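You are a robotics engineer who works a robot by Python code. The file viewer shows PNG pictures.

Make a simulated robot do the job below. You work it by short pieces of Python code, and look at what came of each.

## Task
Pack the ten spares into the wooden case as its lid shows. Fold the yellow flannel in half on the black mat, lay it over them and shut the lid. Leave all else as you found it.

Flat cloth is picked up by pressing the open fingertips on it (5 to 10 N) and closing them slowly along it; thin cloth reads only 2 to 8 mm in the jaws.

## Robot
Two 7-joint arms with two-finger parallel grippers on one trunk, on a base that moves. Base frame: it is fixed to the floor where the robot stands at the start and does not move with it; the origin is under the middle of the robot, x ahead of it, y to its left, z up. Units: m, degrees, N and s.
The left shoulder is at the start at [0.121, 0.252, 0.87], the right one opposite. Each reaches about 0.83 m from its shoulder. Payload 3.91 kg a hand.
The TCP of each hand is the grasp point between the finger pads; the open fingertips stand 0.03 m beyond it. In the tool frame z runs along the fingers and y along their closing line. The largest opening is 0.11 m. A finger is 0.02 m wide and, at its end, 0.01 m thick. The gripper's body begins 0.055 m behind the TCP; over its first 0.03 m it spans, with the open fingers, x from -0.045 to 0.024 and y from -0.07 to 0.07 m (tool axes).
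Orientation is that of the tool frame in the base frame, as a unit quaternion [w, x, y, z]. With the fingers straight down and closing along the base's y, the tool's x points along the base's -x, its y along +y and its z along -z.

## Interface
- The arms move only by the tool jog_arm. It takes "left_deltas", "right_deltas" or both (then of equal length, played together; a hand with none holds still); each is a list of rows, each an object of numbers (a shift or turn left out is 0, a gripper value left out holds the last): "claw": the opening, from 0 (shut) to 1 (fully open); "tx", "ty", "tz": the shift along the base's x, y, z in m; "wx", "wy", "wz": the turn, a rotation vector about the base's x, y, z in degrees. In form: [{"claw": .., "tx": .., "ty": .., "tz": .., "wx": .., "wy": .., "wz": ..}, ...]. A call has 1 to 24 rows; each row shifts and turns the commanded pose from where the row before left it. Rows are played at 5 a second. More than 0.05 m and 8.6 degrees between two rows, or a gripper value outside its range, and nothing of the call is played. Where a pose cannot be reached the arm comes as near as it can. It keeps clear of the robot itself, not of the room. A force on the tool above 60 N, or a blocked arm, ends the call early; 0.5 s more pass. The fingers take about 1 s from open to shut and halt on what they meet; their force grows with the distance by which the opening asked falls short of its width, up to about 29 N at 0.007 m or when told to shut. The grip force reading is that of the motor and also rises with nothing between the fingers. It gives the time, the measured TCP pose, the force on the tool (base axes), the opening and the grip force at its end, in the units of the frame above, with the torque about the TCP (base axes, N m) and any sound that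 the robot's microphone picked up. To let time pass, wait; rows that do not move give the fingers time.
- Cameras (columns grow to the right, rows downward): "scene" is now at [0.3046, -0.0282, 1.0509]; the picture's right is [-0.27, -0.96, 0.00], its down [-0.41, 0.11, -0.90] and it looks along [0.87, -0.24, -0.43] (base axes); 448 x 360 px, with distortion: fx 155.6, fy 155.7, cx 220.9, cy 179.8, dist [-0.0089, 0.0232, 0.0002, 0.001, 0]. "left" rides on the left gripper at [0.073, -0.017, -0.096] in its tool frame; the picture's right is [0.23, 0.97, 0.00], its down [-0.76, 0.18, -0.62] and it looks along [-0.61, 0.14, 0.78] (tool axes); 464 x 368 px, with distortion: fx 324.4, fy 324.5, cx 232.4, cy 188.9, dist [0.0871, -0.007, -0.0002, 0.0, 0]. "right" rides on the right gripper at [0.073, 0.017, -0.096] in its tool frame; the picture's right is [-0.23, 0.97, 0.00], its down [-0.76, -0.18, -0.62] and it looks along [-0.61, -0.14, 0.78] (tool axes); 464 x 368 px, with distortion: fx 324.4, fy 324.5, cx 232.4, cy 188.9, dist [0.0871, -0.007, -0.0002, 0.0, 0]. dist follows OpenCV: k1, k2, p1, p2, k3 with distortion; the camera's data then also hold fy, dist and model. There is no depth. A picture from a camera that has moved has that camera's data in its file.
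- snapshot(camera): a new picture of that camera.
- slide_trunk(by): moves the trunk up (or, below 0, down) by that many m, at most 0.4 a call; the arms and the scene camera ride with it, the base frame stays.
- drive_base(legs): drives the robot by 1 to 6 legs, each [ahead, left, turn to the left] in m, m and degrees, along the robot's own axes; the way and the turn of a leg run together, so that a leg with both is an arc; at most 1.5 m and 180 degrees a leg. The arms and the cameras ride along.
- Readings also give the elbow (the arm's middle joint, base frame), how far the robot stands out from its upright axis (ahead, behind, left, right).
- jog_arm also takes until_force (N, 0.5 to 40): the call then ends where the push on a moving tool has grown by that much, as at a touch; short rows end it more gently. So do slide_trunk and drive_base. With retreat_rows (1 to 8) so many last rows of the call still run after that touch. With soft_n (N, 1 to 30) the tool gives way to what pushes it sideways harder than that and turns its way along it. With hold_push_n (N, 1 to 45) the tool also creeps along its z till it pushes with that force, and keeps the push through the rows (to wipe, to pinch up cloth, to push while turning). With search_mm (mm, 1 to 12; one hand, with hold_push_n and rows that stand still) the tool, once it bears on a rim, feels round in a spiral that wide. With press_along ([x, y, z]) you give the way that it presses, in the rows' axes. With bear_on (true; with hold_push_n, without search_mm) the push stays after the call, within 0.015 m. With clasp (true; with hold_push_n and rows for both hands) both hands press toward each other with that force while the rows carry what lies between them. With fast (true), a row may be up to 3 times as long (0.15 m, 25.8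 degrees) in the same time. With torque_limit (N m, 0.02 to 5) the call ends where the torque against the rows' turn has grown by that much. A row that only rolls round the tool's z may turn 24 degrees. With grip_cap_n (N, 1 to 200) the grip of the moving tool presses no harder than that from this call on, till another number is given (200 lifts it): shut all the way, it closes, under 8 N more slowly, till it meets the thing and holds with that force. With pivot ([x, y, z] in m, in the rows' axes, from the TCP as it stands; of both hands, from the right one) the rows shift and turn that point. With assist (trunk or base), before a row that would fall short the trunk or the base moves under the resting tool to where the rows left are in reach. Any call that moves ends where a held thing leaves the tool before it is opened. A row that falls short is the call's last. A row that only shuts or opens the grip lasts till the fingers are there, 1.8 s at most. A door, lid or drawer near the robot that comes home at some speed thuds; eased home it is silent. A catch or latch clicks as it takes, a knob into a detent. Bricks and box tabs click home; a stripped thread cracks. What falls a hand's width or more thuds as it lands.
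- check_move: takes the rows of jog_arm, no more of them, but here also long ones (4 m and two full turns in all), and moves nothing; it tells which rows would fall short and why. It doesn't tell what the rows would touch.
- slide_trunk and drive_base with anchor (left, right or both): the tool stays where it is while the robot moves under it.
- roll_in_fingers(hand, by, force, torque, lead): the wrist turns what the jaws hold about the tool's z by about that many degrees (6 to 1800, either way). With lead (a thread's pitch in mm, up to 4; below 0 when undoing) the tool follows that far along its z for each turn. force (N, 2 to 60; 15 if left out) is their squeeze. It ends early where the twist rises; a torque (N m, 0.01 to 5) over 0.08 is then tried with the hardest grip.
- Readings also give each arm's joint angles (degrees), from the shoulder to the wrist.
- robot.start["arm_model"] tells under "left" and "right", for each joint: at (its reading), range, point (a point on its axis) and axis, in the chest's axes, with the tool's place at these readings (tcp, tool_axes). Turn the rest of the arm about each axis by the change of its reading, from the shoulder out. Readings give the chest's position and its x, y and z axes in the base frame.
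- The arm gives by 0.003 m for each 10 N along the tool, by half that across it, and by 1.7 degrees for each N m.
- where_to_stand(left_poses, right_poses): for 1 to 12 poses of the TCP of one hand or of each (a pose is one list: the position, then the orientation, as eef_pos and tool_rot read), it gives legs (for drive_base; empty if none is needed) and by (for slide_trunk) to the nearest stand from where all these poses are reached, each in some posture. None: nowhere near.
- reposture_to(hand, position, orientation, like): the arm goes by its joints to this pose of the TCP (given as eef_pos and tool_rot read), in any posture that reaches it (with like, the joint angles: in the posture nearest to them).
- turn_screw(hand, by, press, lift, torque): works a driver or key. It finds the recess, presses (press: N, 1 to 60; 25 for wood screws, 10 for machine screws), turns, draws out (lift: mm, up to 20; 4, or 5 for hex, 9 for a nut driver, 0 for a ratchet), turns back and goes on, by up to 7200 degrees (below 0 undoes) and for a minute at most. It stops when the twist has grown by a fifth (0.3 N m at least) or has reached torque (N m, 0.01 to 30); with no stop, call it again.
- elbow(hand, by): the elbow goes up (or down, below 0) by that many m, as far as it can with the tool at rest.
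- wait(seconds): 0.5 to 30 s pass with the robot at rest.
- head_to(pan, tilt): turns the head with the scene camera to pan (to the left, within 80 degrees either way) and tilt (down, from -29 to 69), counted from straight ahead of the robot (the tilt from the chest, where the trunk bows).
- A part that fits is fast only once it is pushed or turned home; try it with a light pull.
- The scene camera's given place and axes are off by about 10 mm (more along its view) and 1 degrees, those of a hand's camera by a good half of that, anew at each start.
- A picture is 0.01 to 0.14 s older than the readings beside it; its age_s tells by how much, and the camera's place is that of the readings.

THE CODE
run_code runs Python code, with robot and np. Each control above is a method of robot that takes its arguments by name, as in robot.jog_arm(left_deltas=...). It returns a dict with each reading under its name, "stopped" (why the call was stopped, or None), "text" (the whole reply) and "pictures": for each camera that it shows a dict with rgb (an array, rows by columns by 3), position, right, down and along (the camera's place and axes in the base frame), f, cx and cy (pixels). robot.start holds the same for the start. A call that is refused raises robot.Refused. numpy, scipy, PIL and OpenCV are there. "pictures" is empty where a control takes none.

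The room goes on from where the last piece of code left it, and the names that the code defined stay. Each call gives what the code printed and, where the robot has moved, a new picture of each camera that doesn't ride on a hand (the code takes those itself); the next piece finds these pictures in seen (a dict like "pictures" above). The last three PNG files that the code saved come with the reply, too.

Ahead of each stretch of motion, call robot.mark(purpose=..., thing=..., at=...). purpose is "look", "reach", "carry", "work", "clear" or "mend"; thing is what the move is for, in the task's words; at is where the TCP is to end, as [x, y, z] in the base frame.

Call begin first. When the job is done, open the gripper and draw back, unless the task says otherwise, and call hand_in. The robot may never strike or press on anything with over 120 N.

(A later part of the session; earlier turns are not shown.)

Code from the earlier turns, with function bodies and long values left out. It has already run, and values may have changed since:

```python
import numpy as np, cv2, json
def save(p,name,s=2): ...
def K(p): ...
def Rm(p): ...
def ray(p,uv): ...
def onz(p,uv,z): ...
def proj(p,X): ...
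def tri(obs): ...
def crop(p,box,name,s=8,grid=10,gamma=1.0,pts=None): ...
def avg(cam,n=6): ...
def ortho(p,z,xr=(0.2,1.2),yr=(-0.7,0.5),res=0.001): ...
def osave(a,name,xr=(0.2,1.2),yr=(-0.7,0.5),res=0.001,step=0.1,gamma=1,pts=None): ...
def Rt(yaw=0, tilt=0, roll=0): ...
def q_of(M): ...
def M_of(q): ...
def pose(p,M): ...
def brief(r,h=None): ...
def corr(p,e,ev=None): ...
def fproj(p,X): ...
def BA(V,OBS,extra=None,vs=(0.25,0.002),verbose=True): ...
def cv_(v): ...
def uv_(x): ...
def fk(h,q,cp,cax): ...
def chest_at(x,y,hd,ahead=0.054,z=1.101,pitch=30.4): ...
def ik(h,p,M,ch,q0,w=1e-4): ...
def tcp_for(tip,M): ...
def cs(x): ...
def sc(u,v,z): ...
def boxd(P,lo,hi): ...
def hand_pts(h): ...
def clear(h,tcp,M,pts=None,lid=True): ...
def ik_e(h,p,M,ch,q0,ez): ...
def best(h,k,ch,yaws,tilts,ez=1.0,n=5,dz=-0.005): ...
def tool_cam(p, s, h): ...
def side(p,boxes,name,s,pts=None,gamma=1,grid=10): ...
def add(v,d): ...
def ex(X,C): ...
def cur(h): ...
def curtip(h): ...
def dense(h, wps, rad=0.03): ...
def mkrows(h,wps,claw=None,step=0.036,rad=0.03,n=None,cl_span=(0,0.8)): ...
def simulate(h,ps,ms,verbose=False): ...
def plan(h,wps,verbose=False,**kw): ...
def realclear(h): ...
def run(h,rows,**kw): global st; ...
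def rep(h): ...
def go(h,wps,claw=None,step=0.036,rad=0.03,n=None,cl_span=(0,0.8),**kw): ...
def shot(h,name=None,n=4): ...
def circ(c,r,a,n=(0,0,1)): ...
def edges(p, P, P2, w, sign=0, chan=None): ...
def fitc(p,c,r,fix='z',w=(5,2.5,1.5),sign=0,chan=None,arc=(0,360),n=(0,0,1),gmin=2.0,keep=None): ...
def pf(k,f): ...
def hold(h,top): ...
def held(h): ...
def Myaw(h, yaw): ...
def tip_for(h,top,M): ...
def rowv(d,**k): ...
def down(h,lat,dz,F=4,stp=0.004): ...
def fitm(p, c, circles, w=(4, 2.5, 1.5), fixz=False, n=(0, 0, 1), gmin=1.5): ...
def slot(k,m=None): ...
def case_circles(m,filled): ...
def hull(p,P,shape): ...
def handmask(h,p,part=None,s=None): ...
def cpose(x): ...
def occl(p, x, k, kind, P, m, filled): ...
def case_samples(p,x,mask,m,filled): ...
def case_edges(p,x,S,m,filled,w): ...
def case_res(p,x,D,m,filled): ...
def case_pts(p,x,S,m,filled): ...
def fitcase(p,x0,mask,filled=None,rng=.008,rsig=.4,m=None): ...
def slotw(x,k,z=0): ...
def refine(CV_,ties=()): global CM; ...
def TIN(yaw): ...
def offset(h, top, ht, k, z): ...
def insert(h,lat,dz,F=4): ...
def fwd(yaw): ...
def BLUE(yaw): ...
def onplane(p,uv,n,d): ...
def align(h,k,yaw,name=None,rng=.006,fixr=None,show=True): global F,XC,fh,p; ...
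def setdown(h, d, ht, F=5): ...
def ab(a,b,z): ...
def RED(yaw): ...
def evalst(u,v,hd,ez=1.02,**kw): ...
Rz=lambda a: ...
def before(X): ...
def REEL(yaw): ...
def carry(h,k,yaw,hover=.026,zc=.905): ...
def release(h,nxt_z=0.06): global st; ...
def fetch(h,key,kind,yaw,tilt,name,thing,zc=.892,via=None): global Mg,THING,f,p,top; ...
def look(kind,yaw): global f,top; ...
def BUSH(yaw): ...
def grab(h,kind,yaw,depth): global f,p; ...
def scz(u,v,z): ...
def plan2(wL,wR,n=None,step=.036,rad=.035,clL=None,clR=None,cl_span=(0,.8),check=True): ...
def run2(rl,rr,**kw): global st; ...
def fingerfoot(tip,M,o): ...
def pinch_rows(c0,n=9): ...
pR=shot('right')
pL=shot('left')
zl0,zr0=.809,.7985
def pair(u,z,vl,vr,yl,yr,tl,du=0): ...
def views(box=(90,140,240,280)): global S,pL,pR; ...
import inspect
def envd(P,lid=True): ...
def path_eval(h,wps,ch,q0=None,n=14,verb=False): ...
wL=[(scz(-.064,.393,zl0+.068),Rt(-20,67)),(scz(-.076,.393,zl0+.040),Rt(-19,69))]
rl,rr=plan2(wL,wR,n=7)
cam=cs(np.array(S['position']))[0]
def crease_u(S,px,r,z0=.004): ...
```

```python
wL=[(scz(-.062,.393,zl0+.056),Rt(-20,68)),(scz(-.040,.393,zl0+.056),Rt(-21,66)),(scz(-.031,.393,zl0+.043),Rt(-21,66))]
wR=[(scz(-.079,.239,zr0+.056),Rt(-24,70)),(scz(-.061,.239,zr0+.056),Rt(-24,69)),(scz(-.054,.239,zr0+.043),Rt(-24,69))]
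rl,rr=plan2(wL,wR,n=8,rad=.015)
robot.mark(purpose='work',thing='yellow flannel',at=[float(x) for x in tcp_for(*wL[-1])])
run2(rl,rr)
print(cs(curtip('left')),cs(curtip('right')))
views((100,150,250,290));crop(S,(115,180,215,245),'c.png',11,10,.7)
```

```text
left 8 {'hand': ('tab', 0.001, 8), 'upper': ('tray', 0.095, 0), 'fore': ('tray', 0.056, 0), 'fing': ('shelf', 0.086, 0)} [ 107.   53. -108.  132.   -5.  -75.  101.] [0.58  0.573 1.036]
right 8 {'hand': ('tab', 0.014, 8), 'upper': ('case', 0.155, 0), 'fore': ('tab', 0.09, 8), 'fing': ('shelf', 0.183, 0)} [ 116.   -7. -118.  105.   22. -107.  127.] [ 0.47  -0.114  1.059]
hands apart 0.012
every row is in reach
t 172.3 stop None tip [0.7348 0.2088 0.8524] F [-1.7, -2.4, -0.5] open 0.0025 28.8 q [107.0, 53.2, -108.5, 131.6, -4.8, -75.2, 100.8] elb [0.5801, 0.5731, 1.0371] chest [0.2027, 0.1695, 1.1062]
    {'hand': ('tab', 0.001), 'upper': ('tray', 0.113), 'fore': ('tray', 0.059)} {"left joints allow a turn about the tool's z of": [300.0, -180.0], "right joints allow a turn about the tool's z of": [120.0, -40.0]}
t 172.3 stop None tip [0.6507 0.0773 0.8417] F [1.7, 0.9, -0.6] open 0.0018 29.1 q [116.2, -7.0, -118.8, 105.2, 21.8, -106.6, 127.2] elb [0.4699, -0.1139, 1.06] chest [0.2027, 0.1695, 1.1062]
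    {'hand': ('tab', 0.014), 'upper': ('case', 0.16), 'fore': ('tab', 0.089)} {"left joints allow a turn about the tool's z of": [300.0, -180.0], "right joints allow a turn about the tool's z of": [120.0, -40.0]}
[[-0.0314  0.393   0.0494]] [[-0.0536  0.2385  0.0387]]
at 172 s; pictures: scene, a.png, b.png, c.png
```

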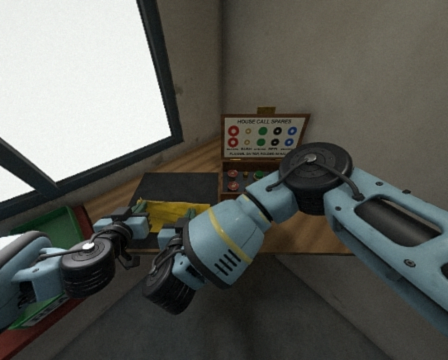

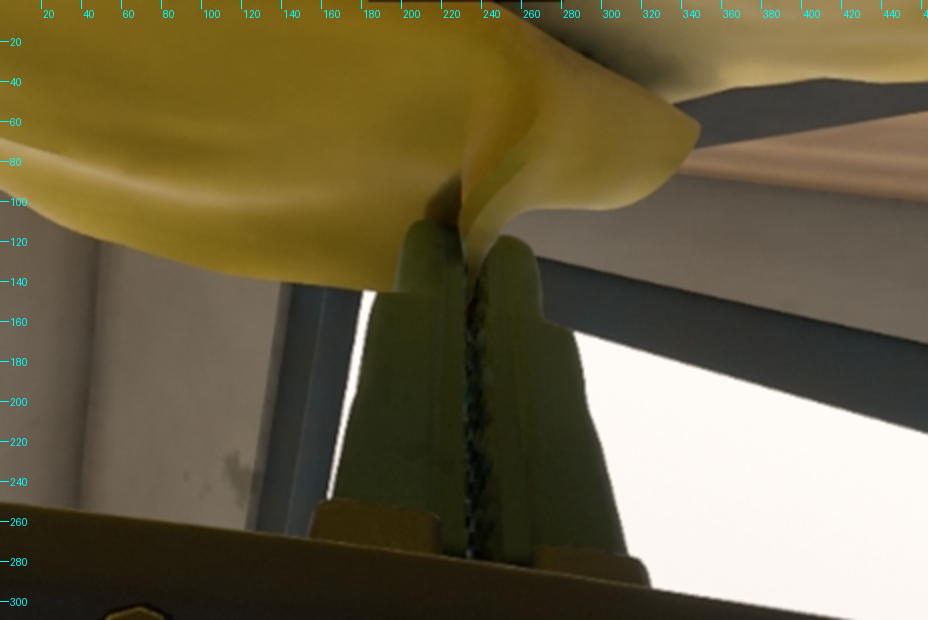

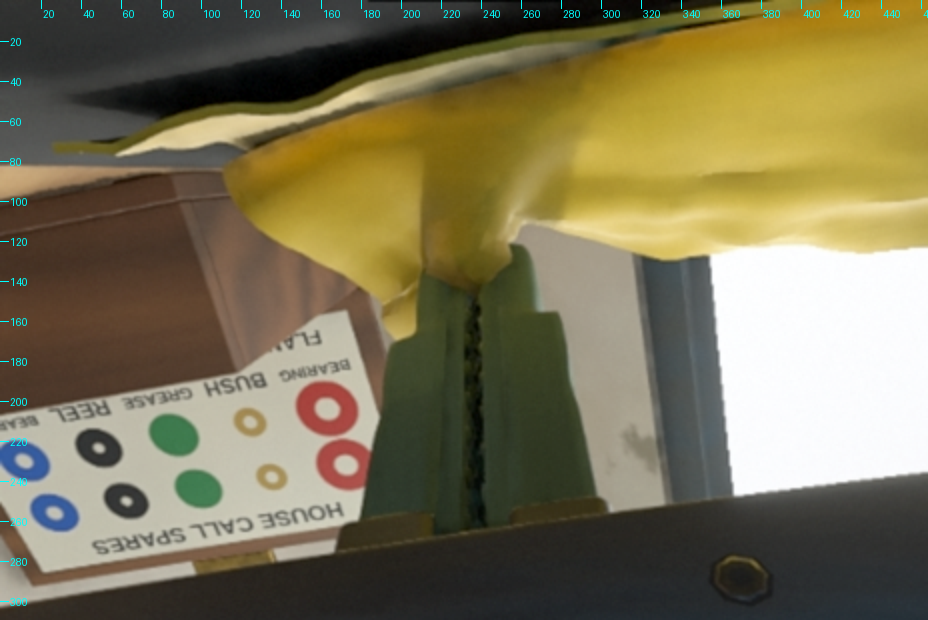

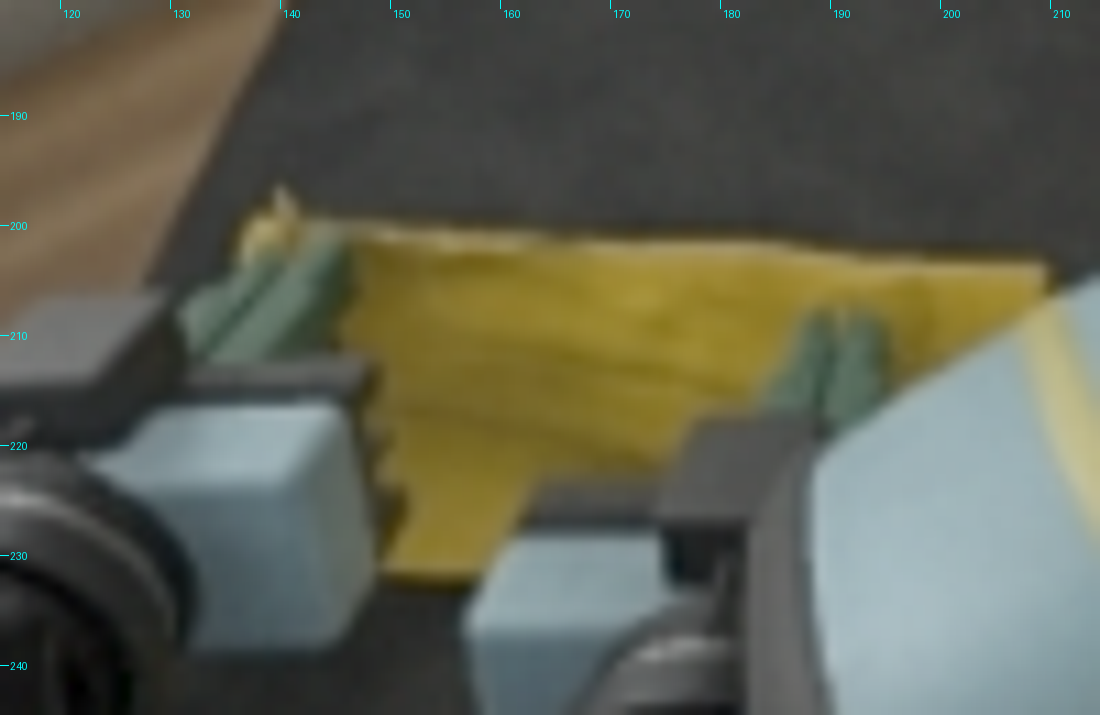

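```python
for r in(.009,.012,.015):
    print(r,[tuple(map(float,crease_u(S,px,r))) for px in((150,199.6),(170,201.0),(190,202.4),(207,203.2))],'want extent',round(.126-.57*r,4))
print('near',cs(onz(S,(153,232.2),.809)))
for px in((152,217),(165,218),(174,221)):
    print('bulge',[cs(onz(S,px,z))[0].round(3) for z in(.815,.822)])
for z in(.845,.855):print('topedge',cs(onz(S,(155,201.5),z)).round(3),cs(onz(S,(172,204),z)).round(3))
print('tips in scene',fproj(S,curtip('left')),fproj(S,curtip('right')+[0,0,.009]))
```

```text
0.009 [(0.0084, 0.395), (0.0025, 0.323), (-0.0033, 0.253), (-0.0065, 0.194)] want extent 0.1209
0.012 [(0.0053, 0.395), (-0.0005, 0.323), (-0.0062, 0.253), (-0.0094, 0.194)] want extent 0.1192
0.015 [(0.0022, 0.395), (-0.0036, 0.323), (-0.0092, 0.253), (-0.0123, 0.194)] want extent 0.1174
near [[-0.1067  0.3513  0.006 ]]
bulge [array([-0.058,  0.368,  0.012]), array([-0.063,  0.364,  0.019])]
bulge [array([-0.062,  0.325,  0.012]), array([-0.066,  0.322,  0.019])]
bulge [array([-0.072,  0.294,  0.012]), array([-0.076,  0.292,  0.019])]
topedge [[-0.019  0.361  0.042]] [[-0.029  0.303  0.042]]
topedge [[-0.027  0.356  0.052]] [[-0.036  0.299  0.052]]
tips in scene [[143.0405 203.1557]] [[190.8337 209.4978]]
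at 172 s; pictures: none, as the robot has not moved
```

```python
import time
from PIL import Image,ImageDraw
N=21;Lc=.252;ds=Lc/N
def sim(X,V,c,T,clamp=None,dt=1e-4,damp=6.):
    # chain of unit masses; X (N+1,2); clamp(t)->(pos of last node, direction)
    kb=9.81*c**3/ds**3   # per unit node mass: E=0.5*kb*theta^2
    ks=3e6*.5
    m=np.ones(N+1);m[[0,-1]]=.5
    for it in range(int(T/dt)):
        E=X[1:]-X[:-1];l=np.hypot(E[:,0],E[:,1]);t=E/l[:,None];n=np.c_[-t[:,1],t[:,0]]
        F=np.zeros_like(X);F[:,1]-=9.81*m
        dv=((V[1:]-V[:-1])*t).sum(1)
        f=(ks*(l-ds)+300*dv)[:,None]*t;F[:-1]+=f;F[1:]-=f
        th=np.arctan2(t[:-1,0]*t[1:,1]-t[:-1,1]*t[1:,0],(t[:-1]*t[1:]).sum(1))
        om=((V[1:]-V[:-1])*n).sum(1)/l
        Mo=kb*ds*(th+.004*(om[1:]-om[:-1]))
        tq=np.zeros(N);tq[:-1]+=Mo;tq[1:]-=Mo
        g=(tq/l)[:,None]*n;F[1:]+=g;F[:-1]-=g
        floor=np.where((np.arange(N+1)>11)&(X[:,0]<X[:12,0].max()-.02)&(X[:,0]>X[0,0]),.003,0.)
        pen=np.clip(floor-X[:,1],0,None);fn=np.clip(2e5*pen-300*V[:,1]*(pen>0),0,None);F[:,1]+=fn
        F[:,0]-=.7*fn*np.tanh(V[:,0]/.005)
        V+=dt*(F/m[:,None]-damp*V);X+=dt*V
        X[0]=X0n;V[0]=0
        if clamp:
            p,a=clamp(min(it*dt/T*1.5,1));d=np.array([np.cos(np.radians(a)),np.sin(np.radians(a))])
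            X[-1]=p+d*.012;X[-2]=p;V[-2:]=0
    return X,V
X0n=np.array([-.11,0.])
def init():
    s=np.arange(N+1)*ds;X=np.c_[-.11+s,0*s];return X,0*X
def mv(X,V,c,A,B,T=.5):
    return sim(X,V,c,T,lambda f:(np.array(A[:2])+(np.array(B[:2])-A[:2])*f,A[2]+(B[2]-A[2])*f),dt=2e-4,damp=15)
def desc(X):
    i=np.argmax(X[:15,0]);return 'crease %.3f bulge %.3f edge (%.3f,%.3f) top %.3f'%(X[i,0],X[i:,0].min(),*X[-1],X[:,1].max())
t0=time.time();res={}
for c in(.018,.024):
    X,V=init();A=(.13,0.,0)
    for B in((.07,.09,15),(-.04,.085,45),(-.083,.036,50)):
        X,V=mv(X,V,c,A,B,.6);A=B;print(c,B,desc(X))
    B=(-.042,.039,47);X,V=mv(X,V,c,A,B);print(c,B,desc(X));res[c]=(X.copy(),B)
    Y,_=sim(X.copy(),0*X,c,.8,dt=2e-4,damp=3);print('  release',desc(Y))
print(time.time()-t0)
```

```text
0.018 (0.07, 0.09, 15) crease 0.050 bulge 0.050 edge (0.082,0.093) top 0.093
0.018 (-0.04, 0.085, 45) crease 0.017 bulge -0.042 edge (-0.032,0.093) top 0.093
0.018 (-0.083, 0.036, 50) crease 0.009 bulge -0.083 edge (-0.075,0.045) top 0.045
0.018 (-0.042, 0.039, 47) crease 0.009 bulge -0.063 edge (-0.034,0.048) top 0.048
  release crease 0.009 bulge -0.115 edge (-0.115,0.001) top 0.015
0.024 (0.07, 0.09, 15) crease 0.050 bulge 0.050 edge (0.082,0.093) top 0.093
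0.024 (-0.04, 0.085, 45) crease 0.019 bulge -0.042 edge (-0.032,0.093) top 0.093
0.024 (-0.083, 0.036, 50) crease 0.005 bulge -0.085 edge (-0.075,0.045) top 0.045
0.024 (-0.042, 0.039, 47) crease 0.006 bulge -0.064 edge (-0.034,0.048) top 0.048
  release crease 0.005 bulge -0.120 edge (-0.120,0.002) top 0.019
1.8089337348937988
at 172 s; pictures: none, as the robot has not moved
```

```python
for c in(.016,.024,.032):
    X,V=init();A=(.13,0.,0)
    for B in((.07,.09,15),(-.04,.085,45),(-.083,.036,45),(-.07,.052,45),(-.048,.052,42),(-.042,.039,40)):
        X,V=mv(X,V,c,A,B,.5);A=B
    print(c,'now',desc(X))
    for B in((-.042,.039,40),(-.042,.055,40),(-.042,.07,40),(-.03,.055,40),(-.03,.07,40),(-.02,.06,40)):
        Y,W=mv(X.copy(),V.copy(),c,A,B,.5);d0=desc(Y)
        out=[]
        for dm in(2,12):
            Z,_=sim(Y.copy(),0*Y,c,1.0,dt=2e-4,damp=dm);out.append(round(float(Z[-1,0]+.11),3))
        print('  ',B,d0,'-> edge minus near edge',out)
```

```text
0.016 now crease 0.010 bulge -0.064 edge (-0.033,0.047) top 0.047
   (-0.042, 0.039, 40) crease 0.010 bulge -0.063 edge (-0.033,0.047) top 0.047 -> edge minus near edge [-0.004, -0.004]
   (-0.042, 0.055, 40) crease 0.010 bulge -0.054 edge (-0.033,0.063) top 0.063 -> edge minus near edge [-0.004, -0.003]
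   (-0.042, 0.07, 40) crease 0.010 bulge -0.046 edge (-0.033,0.078) top 0.078 -> edge minus near edge [-0.002, -0.001]
   (-0.03, 0.055, 40) crease 0.010 bulge -0.050 edge (-0.021,0.063) top 0.063 -> edge minus near edge [0.078, 0.079]
   (-0.03, 0.07, 40) crease 0.010 bulge -0.038 edge (-0.021,0.078) top 0.078 -> edge minus near edge [0.085, 0.082]
   (-0.02, 0.06, 40) crease 0.010 bulge -0.043 edge (-0.011,0.068) top 0.068 -> edge minus near edge [0.094, 0.095]
0.024 now crease 0.021 bulge -0.046 edge (-0.033,0.047) top 0.047
   (-0.042, 0.039, 40) crease 0.021 bulge -0.046 edge (-0.033,0.047) top 0.047 -> edge minus near edge [0.03, 0.031]
   (-0.042, 0.055, 40) crease 0.024 bulge -0.045 edge (-0.033,0.063) top 0.063 -> edge minus near edge [0.039, 0.039]
   (-0.042, 0.07, 40) crease 0.021 bulge -0.044 edge (-0.033,0.078) top 0.078 -> edge minus near edge [0.041, 0.042]
   (-0.03, 0.055, 40) crease 0.032 bulge -0.032 edge (-0.021,0.063) top 0.063 -> edge minus near edge [0.06, 0.058]
   (-0.03, 0.07, 40) crease 0.030 bulge -0.031 edge (-0.021,0.078) top 0.078 -> edge minus near edge [0.064, 0.062]
   (-0.02, 0.06, 40) crease 0.038 bulge -0.021 edge (-0.011,0.068) top 0.068 -> edge minus near edge [0.079, 0.075]
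0.032 now crease 0.027 bulge -0.044 edge (-0.033,0.047) top 0.047
   (-0.042, 0.039, 40) crease 0.027 bulge -0.044 edge (-0.033,0.047) top 0.047 -> edge minus near edge [0.057, 0.051]
   (-0.042, 0.055, 40) crease 0.026 bulge -0.044 edge (-0.033,0.063) top 0.063 -> edge minus near edge [0.075, 0.059]
   (-0.042, 0.07, 40) crease 0.022 bulge -0.044 edge (-0.033,0.078) top 0.078 -> edge minus near edge [0.118, 0.061]
   (-0.03, 0.055, 40) crease 0.032 bulge -0.032 edge (-0.021,0.063) top 0.063 -> edge minus near edge [0.105, 0.085]
   (-0.03, 0.07, 40) crease 0.029 bulge -0.032 edge (-0.021,0.078) top 0.078 -> edge minus near edge [0.252, 0.081]
   (-0.02, 0.06, 40) crease 0.037 bulge -0.022 edge (-0.011,0.068) top 0.068 -> edge minus near edge [0.252, 0.09]
at 172 s; pictures: none, as the robot has not moved
```

```python
wL=[(scz(-.048,.393,zl0+.046),Rt(-21,67)),(scz(-.075,.396,zl0+.075),Rt(-21,60)),(scz(-.075,.405,zl0+.105),Rt(-24,14))]
wR=[(scz(-.068,.239,zr0+.046),Rt(-24,70)),(scz(-.092,.236,zr0+.075),Rt(-24,62)),(scz(-.085,.226,zr0+.105),Rt(-26,14))]
rl,rr=plan2(wL,wR,n=18,rad=.015)
for rows in(rl,rr):
    for i,r in enumerate(rows): r['claw']=[0.,.15,.3,.38][i] if i<4 else .42
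print([np.round([r['tx'],r['ty'],r['tz']],4) for r in rl[:5]])
robot.mark(purpose='clear',thing='yellow flannel',at=[float(x) for x in tcp_for(*wL[-1])])
run2(rl,rr)
print(cs(curtip('left')),cs(curtip('right')))
views((100,150,250,290));crop(S,(115,185,215,250),'c.png',11,10,.7)
```

```text
left 18 {'hand': ('tab', 0.001, 0), 'upper': ('tray', 0.112, 0), 'fore': ('tray', 0.059, 0), 'fing': ('tray', 0.104, 3)} [129.  52. -96. 118.  84. -82.  61.] [0.59  0.562 1.131]
right 18 {'hand': ('tab', 0.013, 0), 'upper': ('case', 0.16, 0), 'fore': ('tab', 0.09, 0), 'fing': ('shelf', 0.195, 2)} [ 116.    6.  -82.   98.   73. -100.   98.] [ 0.456 -0.182  1.076]
hands apart 0.013
every row is in reach
[array([-0.008 ,  0.0036,  0.0016]), array([-0.0123,  0.0063,  0.0085]), array([-0.0095,  0.0057,  0.0136]), array([-0.0062,  0.0041,  0.0108]), array([0.0003, 0.0008, 0.0047])]
t 176.2 stop None tip [0.7011 0.2384 0.915 ] F [-0.3, 0.2, -0.2] open 0.0464 0.1 q [130.4, 51.4, -97.1, 117.3, 84.4, -81.2, 60.7] elb [0.59, 0.5623, 1.1362] chest [0.2024, 0.1697, 1.1077]
    {'hand': ('w1', 0.149), 'upper': ('w1', 0.125), 'fore': ('w1', 0.125)} {"left joints allow a turn about the tool's z of": [230.0, -110.0], "right joints allow a turn about the tool's z of": [80.0, -270.0]}
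t 176.2 stop None tip [0.6162 0.079  0.9031] F [0.2, -0.5, -0.5] open 0.0457 0.1 q [120.8, 6.1, -87.6, 98.3, 77.6, -94.6, 99.0] elb [0.4558, -0.1849, 1.1041] chest [0.2024, 0.1697, 1.1077]
    {'hand': ('case', 0.148), 'upper': ('case', 0.19), 'fore': ('case', 0.19)} {"left joints allow a turn about the tool's z of": [230.0, -110.0], "right joints allow a turn about the tool's z of": [80.0, -270.0]}
[[-0.0743  0.406   0.112 ]] [[-0.0857  0.2258  0.1001]]
at 176 s; pictures: scene, a.png, b.png, c.png
```

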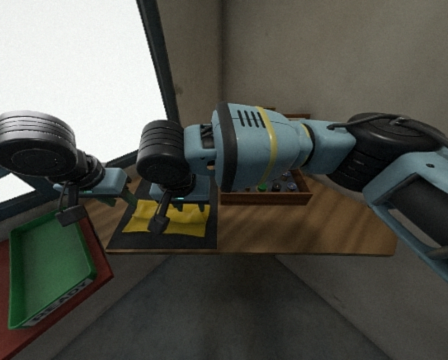

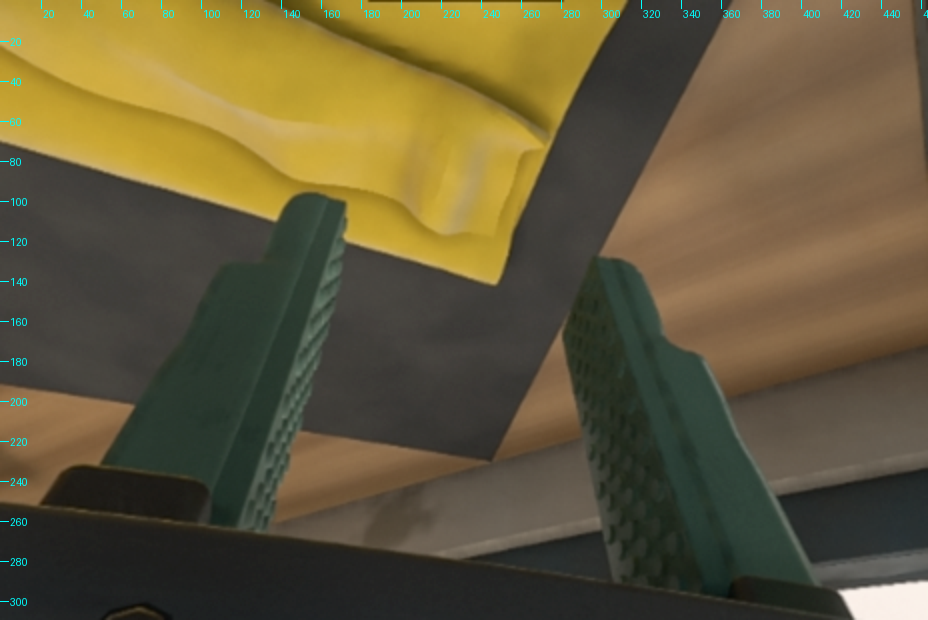

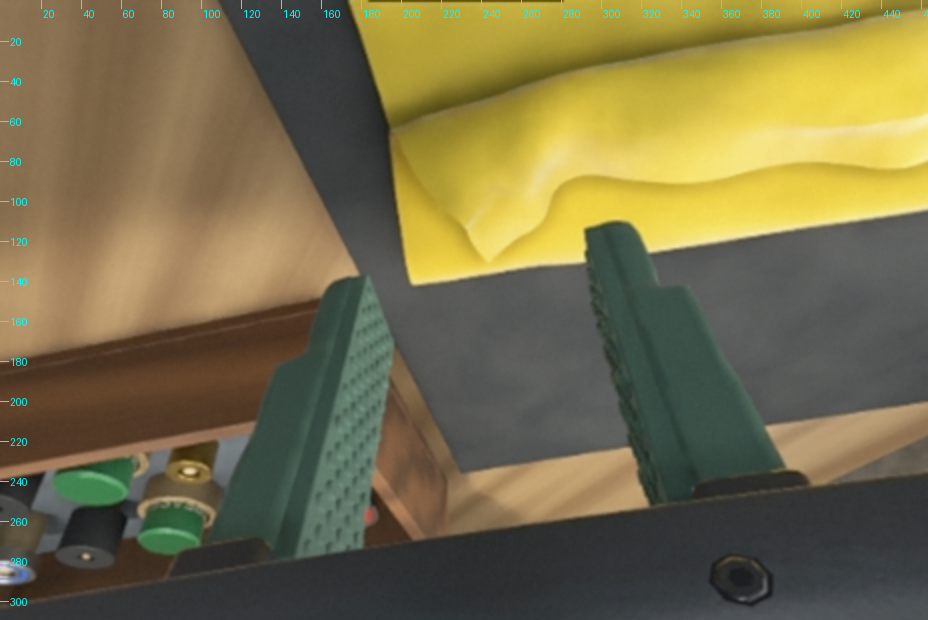

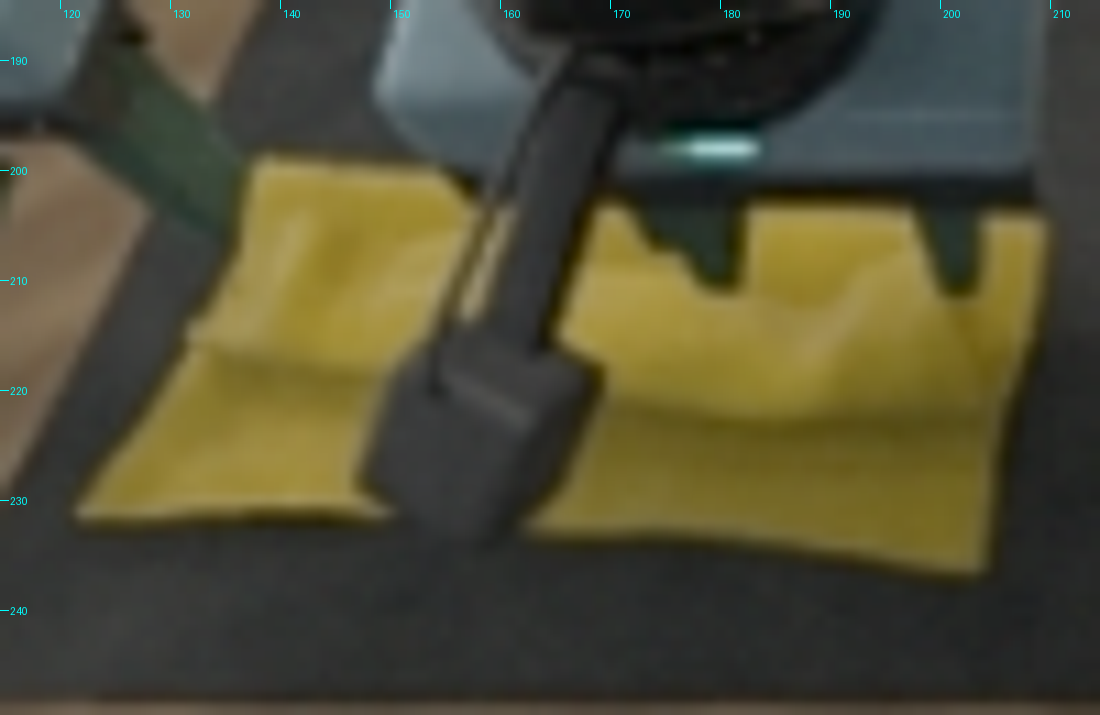

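```python
pL1,pR1,S1=pL,pR,S
def show(p,pts,zs):
    for nm,px in pts: print(nm,[tuple(cs(onz(p,px,z))[0][:2].round(3).tolist()) for z in zs])
print('left');show(pL,[('matFL',(246,229)),('creaseL',(247,141)),('crease',(130,108)),('crease',(0,70)),('cornerL',(247,117)),('ridge',(222,116)),('edge',(190,97)),('edge',(145,90)),('edge',(100,63)),('edge',(40,45)),('2ndL',(274,70)),('2nd',(210,38)),('2nd',(140,3))],(.806,.815,.825,.835))
print('right');show(pR,[('matFR',(230,236)),('creaseR',(205,142)),('crease',(330,124)),('crease',(460,105)),('cornerR',(244,130)),('edge',(290,88)),('edge',(345,92)),('edge',(400,81)),('edge',(445,84)),('2ndR',(194,65)),('2nd',(290,35)),('2nd',(430,10))],(.797,.806,.816,.826))
print('scene');show(S,[('NL',(121.5,231.5)),('NR',(204,236.5)),('creaseL',(137,198.7)),('creaseR',(209.6,204)),('2ndL',(131.5,215)),('2nd',(148,218)),('2nd',(180,221.5)),('2ndR',(206,220))],(.808,.815,.825,.835))
a=np.concatenate([pR['rgb'][:170][::-1,::-1],],1)
crop(pL,(0,0,310,170),'a.png',3,20,1.3);crop(pR,(154,0,464,170),'b.png',3,20,1.5)
```

```text
left
matFL [(0.165, 0.478), (0.151, 0.474), (0.135, 0.47), (0.119, 0.465)]
creaseL [(0.026, 0.439), (0.017, 0.437), (0.008, 0.435), (-0.001, 0.432)]
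crease [(0.018, 0.342), (0.01, 0.344), (0.001, 0.347), (-0.007, 0.349)]
crease [(0.011, 0.256), (0.004, 0.262), (-0.005, 0.268), (-0.013, 0.275)]
cornerL [(0.001, 0.432), (-0.006, 0.43), (-0.014, 0.428), (-0.022, 0.426)]
ridge [(0.005, 0.413), (-0.002, 0.412), (-0.01, 0.411), (-0.018, 0.41)]
edge [(-0.005, 0.386), (-0.012, 0.386), (-0.02, 0.386), (-0.027, 0.387)]
edge [(-0.002, 0.353), (-0.009, 0.355), (-0.017, 0.357), (-0.025, 0.358)]
edge [(-0.015, 0.323), (-0.021, 0.326), (-0.029, 0.329), (-0.036, 0.332)]
edge [(-0.017, 0.286), (-0.023, 0.291), (-0.03, 0.296), (-0.037, 0.301)]
2ndL [(-0.043, 0.439), (-0.048, 0.437), (-0.054, 0.434), (-0.06, 0.432)]
2nd [(-0.053, 0.392), (-0.058, 0.392), (-0.063, 0.392), (-0.068, 0.392)]
2nd [(-0.062, 0.349), (-0.066, 0.351), (-0.071, 0.353), (-0.076, 0.355)]
right
matFR [(0.169, 0.162), (0.154, 0.165), (0.137, 0.169), (0.12, 0.173)]
creaseR [(0.004, 0.181), (-0.004, 0.183), (-0.013, 0.186), (-0.022, 0.189)]
crease [(0.015, 0.288), (0.006, 0.286), (-0.003, 0.284), (-0.013, 0.282)]
crease [(0.026, 0.388), (0.017, 0.382), (0.007, 0.375), (-0.003, 0.368)]
cornerR [(0.0, 0.217), (-0.008, 0.218), (-0.016, 0.219), (-0.025, 0.22)]
edge [(-0.03, 0.259), (-0.037, 0.258), (-0.044, 0.257), (-0.051, 0.256)]
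edge [(-0.014, 0.299), (-0.022, 0.297), (-0.03, 0.294), (-0.038, 0.291)]
edge [(-0.012, 0.339), (-0.019, 0.334), (-0.028, 0.33), (-0.036, 0.325)]
edge [(0.001, 0.371), (-0.007, 0.366), (-0.016, 0.36), (-0.025, 0.353)]
2ndR [(-0.067, 0.195), (-0.072, 0.197), (-0.078, 0.2), (-0.083, 0.202)]
2nd [(-0.07, 0.263), (-0.075, 0.262), (-0.08, 0.261), (-0.086, 0.26)]
2nd [(-0.06, 0.347), (-0.065, 0.343), (-0.071, 0.338), (-0.077, 0.333)]
scene
NL [(-0.104, 0.449), (-0.107, 0.444), (-0.112, 0.437), (-0.117, 0.43)]
NR [(-0.119, 0.196), (-0.122, 0.196), (-0.127, 0.194), (-0.131, 0.193)]
creaseL [(0.022, 0.451), (0.016, 0.446), (0.008, 0.439), (0.001, 0.432)]
creaseR [(-0.001, 0.187), (-0.006, 0.186), (-0.014, 0.185), (-0.021, 0.184)]
2ndL [(-0.046, 0.443), (-0.051, 0.438), (-0.057, 0.431), (-0.063, 0.424)]
2nd [(-0.057, 0.384), (-0.062, 0.38), (-0.068, 0.375), (-0.074, 0.369)]
2nd [(-0.07, 0.277), (-0.074, 0.275), (-0.079, 0.272), (-0.085, 0.269)]
2ndR [(-0.064, 0.195), (-0.068, 0.194), (-0.074, 0.193), (-0.08, 0.191)]
at 176 s; pictures: a.png, b.png
```

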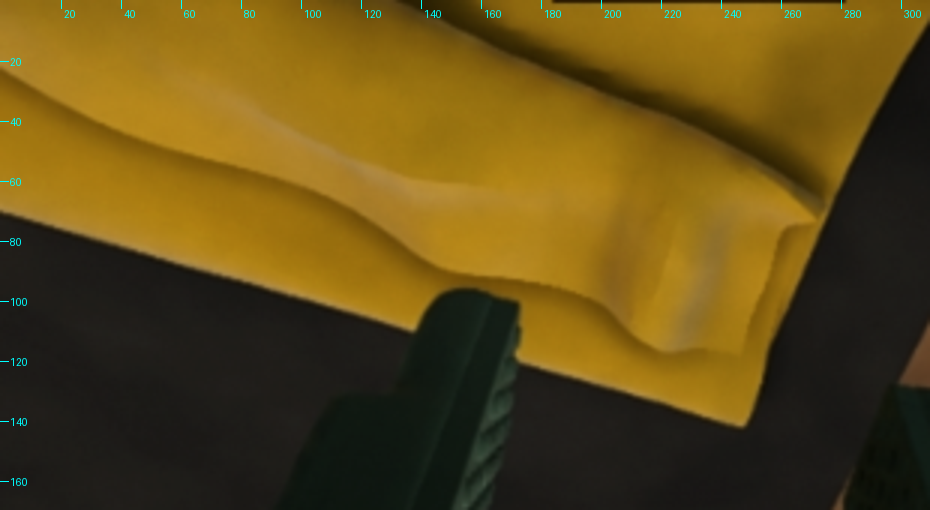

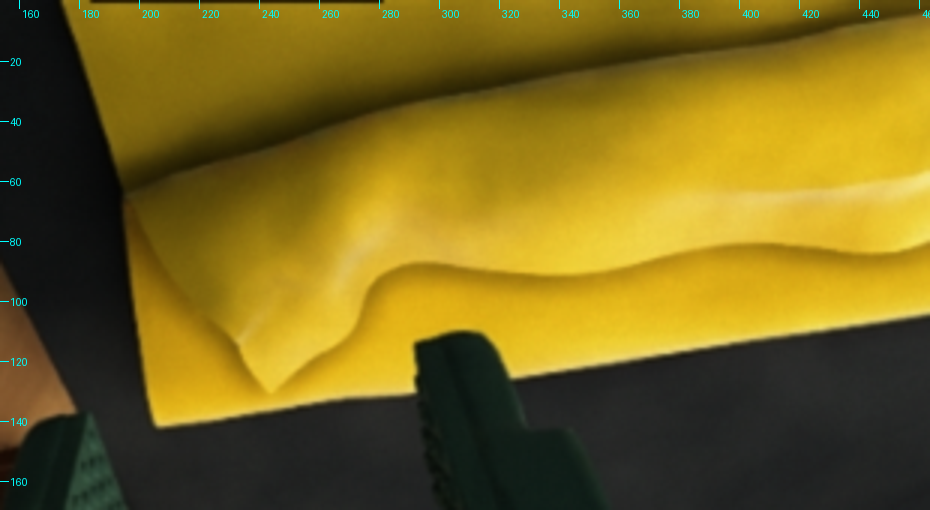

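```python
wL=[(scz(-.02,.398,zl0+.075),Rt(-22,4)),(scz(.010,.396,zl0+.034),Rt(-21,0))]
wR=[(scz(-.03,.238,zr0+.075),Rt(-22,4)),(scz(-.002,.243,zr0+.034),Rt(-22,0))]
rl,rr=plan2(wL,wR,n=6,rad=.03)
robot.mark(purpose='mend',thing='yellow flannel',at=[float(x) for x in tcp_for(*wL[-1])])
run2(rl,rr)
print(cs(curtip('left')),cs(curtip('right')))
views((100,150,250,290));crop(S,(115,185,215,250),'c.png',11,10,.7)
crop(pL,(0,0,464,200),'a.png',2,20,1.2);crop(pR,(0,0,464,200),'b.png',2,20,1.4)
```

```text
left 6 {'hand': ('w1', 0.083, 6), 'upper': ('w1', 0.121, 2), 'fore': ('w1', 0.108, 6), 'fing': ('tray', 0.117, 0)} [122.  34. -99.  82.  93. -82.  46.] [0.627 0.463 1.102]
right 6 {'hand': ('case', 0.059, 6), 'upper': ('case', 0.157, 6), 'fore': ('case', 0.134, 6), 'fing': ('lid', 0.172, 6)} [113.  -2. -88.  63.  83. -89.  68.] [ 0.466 -0.141  1.061]
hands apart 0.022
every row is in reach
t 177.9 stop None tip [0.7729 0.194  0.8421] F [-0.1, 0.0, -0.2] open 0.0464 0.0 q [120.9, 33.6, -97.7, 82.6, 91.8, -83.1, 45.9] elb [0.627, 0.4631, 1.0989] chest [0.2024, 0.1695, 1.1077]
    {'hand': ('w1', 0.084), 'upper': ('w1', 0.125), 'fore': ('w1', 0.109)} {"left joints allow a turn about the tool's z of": [210.0, -120.0], "right joints allow a turn about the tool's z of": [100.0, -240.0]}
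t 177.9 stop None tip [0.7001 0.0593 0.8318] F [-0.3, 0.2, -0.1] open 0.0457 0.0 q [112.8, -1.6, -86.9, 62.9, 82.0, -89.7, 68.1] elb [0.4649, -0.1412, 1.058] chest [0.2024, 0.1695, 1.1077]
    {'hand': ('case', 0.059), 'upper': ('case', 0.155), 'fore': ('case', 0.133)} {"left joints allow a turn about the tool's z of": [210.0, -120.0], "right joints allow a turn about the tool's z of": [100.0, -240.0]}
[[0.0095 0.3953 0.0391]] [[-0.0011  0.2426  0.0288]]
at 178 s; pictures: scene, c.png, a.png, b.png
```

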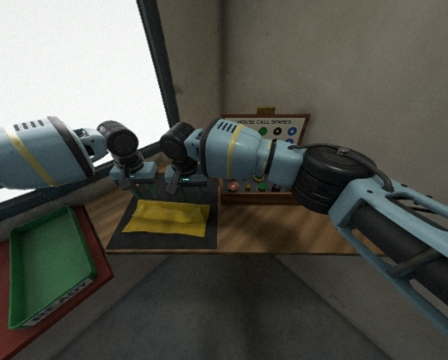

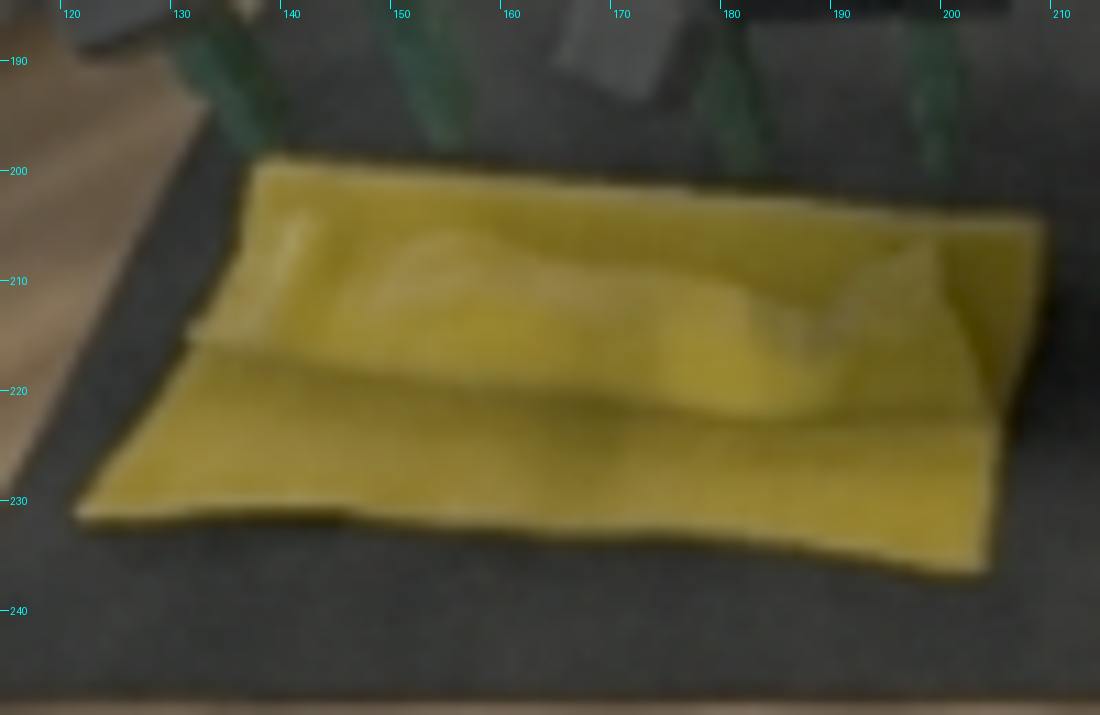

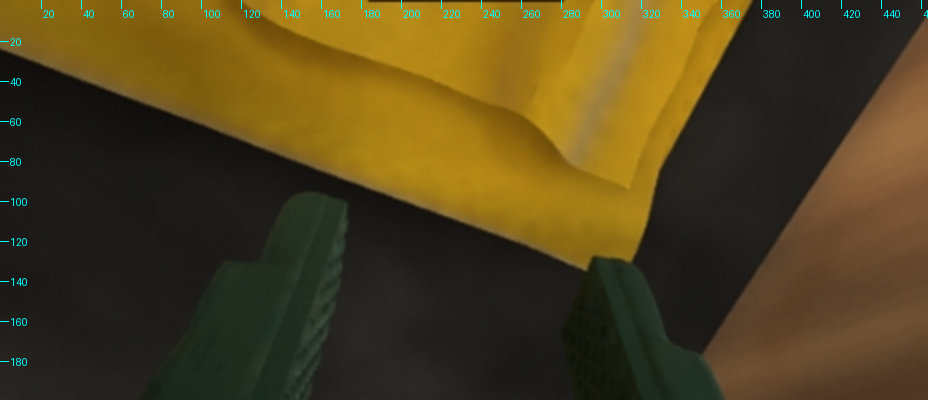

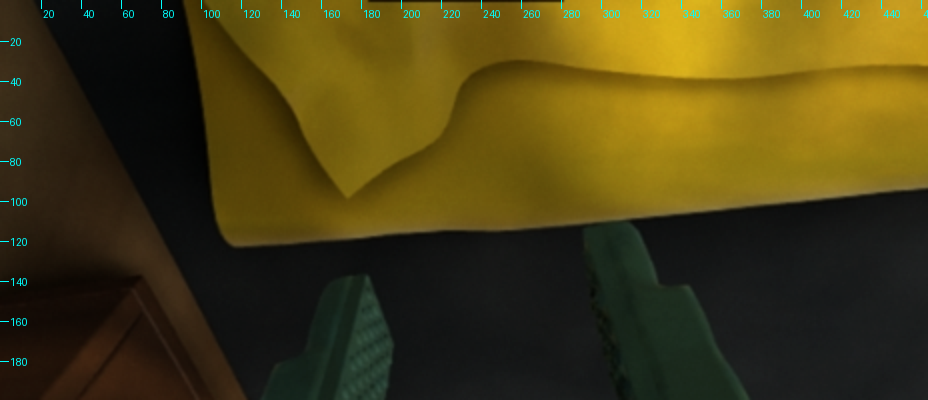

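```python
def T(nm,obs):
    X,e=tri(obs);print(nm,cs(X)[0].round(4),[x.ravel().tolist() for x in e])
T('cornerL',[(pL1,(247,117)),(pL,(314,93))])
T('ridgeL',[(pL1,(221,116)),(pL,(286,82))])
T('troughL',[(pL1,(198,100)),(pL,(258,56))])
T('crestL',[(pL1,(145,89)),(pL,(140,15))])
T('cornerR',[(pR1,(244,130)),(pR,(173,98))])
T('kneeR',[(pR1,(269,112)),(pR,(218,69))])
T('troughR',[(pR1,(290,87)),(pR,(252,30))])
T('crestR',[(pR1,(343,91)),(pR,(358,38))])
T('creaseR',[(pR1,(205,142)),(pR,(113,122))])
for z in(.800,.805,.810,.815):
    print(z,'R1',cs(onz(pR1,[(230,138),(330,124)],z))[:,:2].round(4).tolist(),'R',cs(onz(pR,[(160,119),(340,107)],z))[:,:2].round(4).tolist())
for z in(.810,.815,.820,.825):
    print(z,'L1',cs(onz(pL1,[(240,139.5),(130,108)],z))[:,:2].round(4).tolist(),'L',cs(onz(pL,[(290,133),(100,60)],z))[:,:2].round(4).tolist())
```

```text
cornerL [-0.0074  0.4296  0.0129] [[-0.7, -0.6], [1.2, 1.1]]
ridgeL [-0.0133  0.4104  0.0268] [[0.9, 0.8], [-1.6, -1.4]]
troughL [-0.0194  0.3948  0.0245] [[3.8, 2.7], [-6.5, -5.3]]
crestL [-0.0187  0.3554  0.0236] [[-2.2, -0.3], [4.1, 1.3]]
cornerR [-0.026   0.2193  0.0246] [[-1.1, 0.8], [2.0, -1.3]]
kneeR [-0.0321  0.2394  0.0184] [[-1.2, 0.6], [2.1, -1.0]]
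troughR [-0.0416  0.2559  0.0089] [[-2.4, 1.0], [4.2, -1.6]]
crestR [-0.032   0.2933  0.0148] [[1.6, -0.0], [-2.9, 0.2]]
creaseR [-0.0171  0.1871  0.0181] [[-0.4, 0.5], [0.9, -0.7]]
0.8 R1 [[0.0031, 0.2036], [0.0121, 0.2876]] R [[-0.0054, 0.2011], [0.0048, 0.2933]]
0.805 R1 [[-0.0015, 0.2045], [0.0074, 0.2864]] R [[-0.0076, 0.2027], [0.0023, 0.292]]
0.81 R1 [[-0.006, 0.2054], [0.0027, 0.2853]] R [[-0.0098, 0.2043], [-0.0003, 0.2907]]
0.815 R1 [[-0.0105, 0.2063], [-0.0021, 0.2842]] R [[-0.012, 0.2059], [-0.0028, 0.2894]]
0.81 L1 [[0.022, 0.4324], [0.0146, 0.3432]] L [[0.0162, 0.4288], [0.0076, 0.337]]
0.815 L1 [[0.0174, 0.4313], [0.0102, 0.3443]] L [[0.0139, 0.427], [0.0056, 0.3383]]
0.82 L1 [[0.0129, 0.4302], [0.0058, 0.3455]] L [[0.0116, 0.4252], [0.0036, 0.3396]]
0.825 L1 [[0.0083, 0.4292], [0.0014, 0.3466]] L [[0.0093, 0.4234], [0.0016, 0.341]]
at 178 s; pictures: none, as the robot has not moved
```

```python
wL=[(scz(.003,.399,.819),Rt(-22,-3)),(scz(-.011,.399,.816),Rt(-22,-5)),(scz(-.033,.399,.831),Rt(-22,-5))]
wR=[(scz(-.011,.248,.812),Rt(-22,-3)),(scz(-.030,.248,.8065),Rt(-22,-5)),(scz(-.052,.248,.820),Rt(-22,-5))]
rl,rr=plan2(wL,wR,n=10,rad=.006,clL=.28,clR=.42,cl_span=(0,.2))
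robot.mark(purpose='mend',thing='yellow flannel',at=[float(x) for x in tcp_for(*wL[-1])])
run2(rl,rr)
print(cs(curtip('left')),cs(curtip('right')))
views((100,150,250,290));crop(S,(115,185,215,250),'c.png',11,10,.7)
crop(pL,(0,0,464,200),'a.png',2,20,1.2);crop(pR,(0,0,464,200),'b.png',2,20,1.2)
```

```text
left 10 {'hand': ('w1', 0.081, 3), 'upper': ('w1', 0.122, 9), 'fore': ('w1', 0.103, 3), 'fing': ('shelf', 0.112, 10)} [120.  37. -98.  89.  94. -85.  48.] [0.622 0.483 1.094]
right 10 {'hand': ('case', 0.04, 5), 'upper': ('case', 0.143, 6), 'fore': ('case', 0.114, 5), 'fing': ('lid', 0.171, 0)} [110.  -1. -86.  70.  85. -91.  74.] [ 0.462 -0.146  1.044]
hands apart 0.018
every row is in reach
t 180.3 stop None tip [0.7363 0.2152 0.8314] F [-0.2, 0.1, -0.2] open 0.0295 0.0 q [119.5, 37.1, -97.3, 89.1, 93.3, -85.9, 47.8] elb [0.622, 0.483, 1.0912] chest [0.2025, 0.1697, 1.1077]
    {'hand': ('w1', 0.102), 'upper': ('w1', 0.122), 'fore': ('w1', 0.122)} {"left joints allow a turn about the tool's z of": [220.0, -120.0], "right joints allow a turn about the tool's z of": [100.0, -240.0]}
t 180.3 stop None tip [0.6561 0.0859 0.8202] F [-0.2, 0.0, -0.1] open 0.0457 0.0 q [109.8, -0.7, -85.7, 70.1, 83.8, -92.2, 74.3] elb [0.462, -0.145, 1.041] chest [0.2025, 0.1697, 1.1077]
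    {'hand': ('case', 0.049), 'upper': ('case', 0.142), 'fore': ('case', 0.126)} {"left joints allow a turn about the tool's z of": [220.0, -120.0], "right joints allow a turn about the tool's z of": [100.0, -240.0]}
[[-0.0327  0.3994  0.0284]] [[-0.0523  0.2486  0.0172]]
at 180 s; pictures: scene, c.png, a.png, b.png
```

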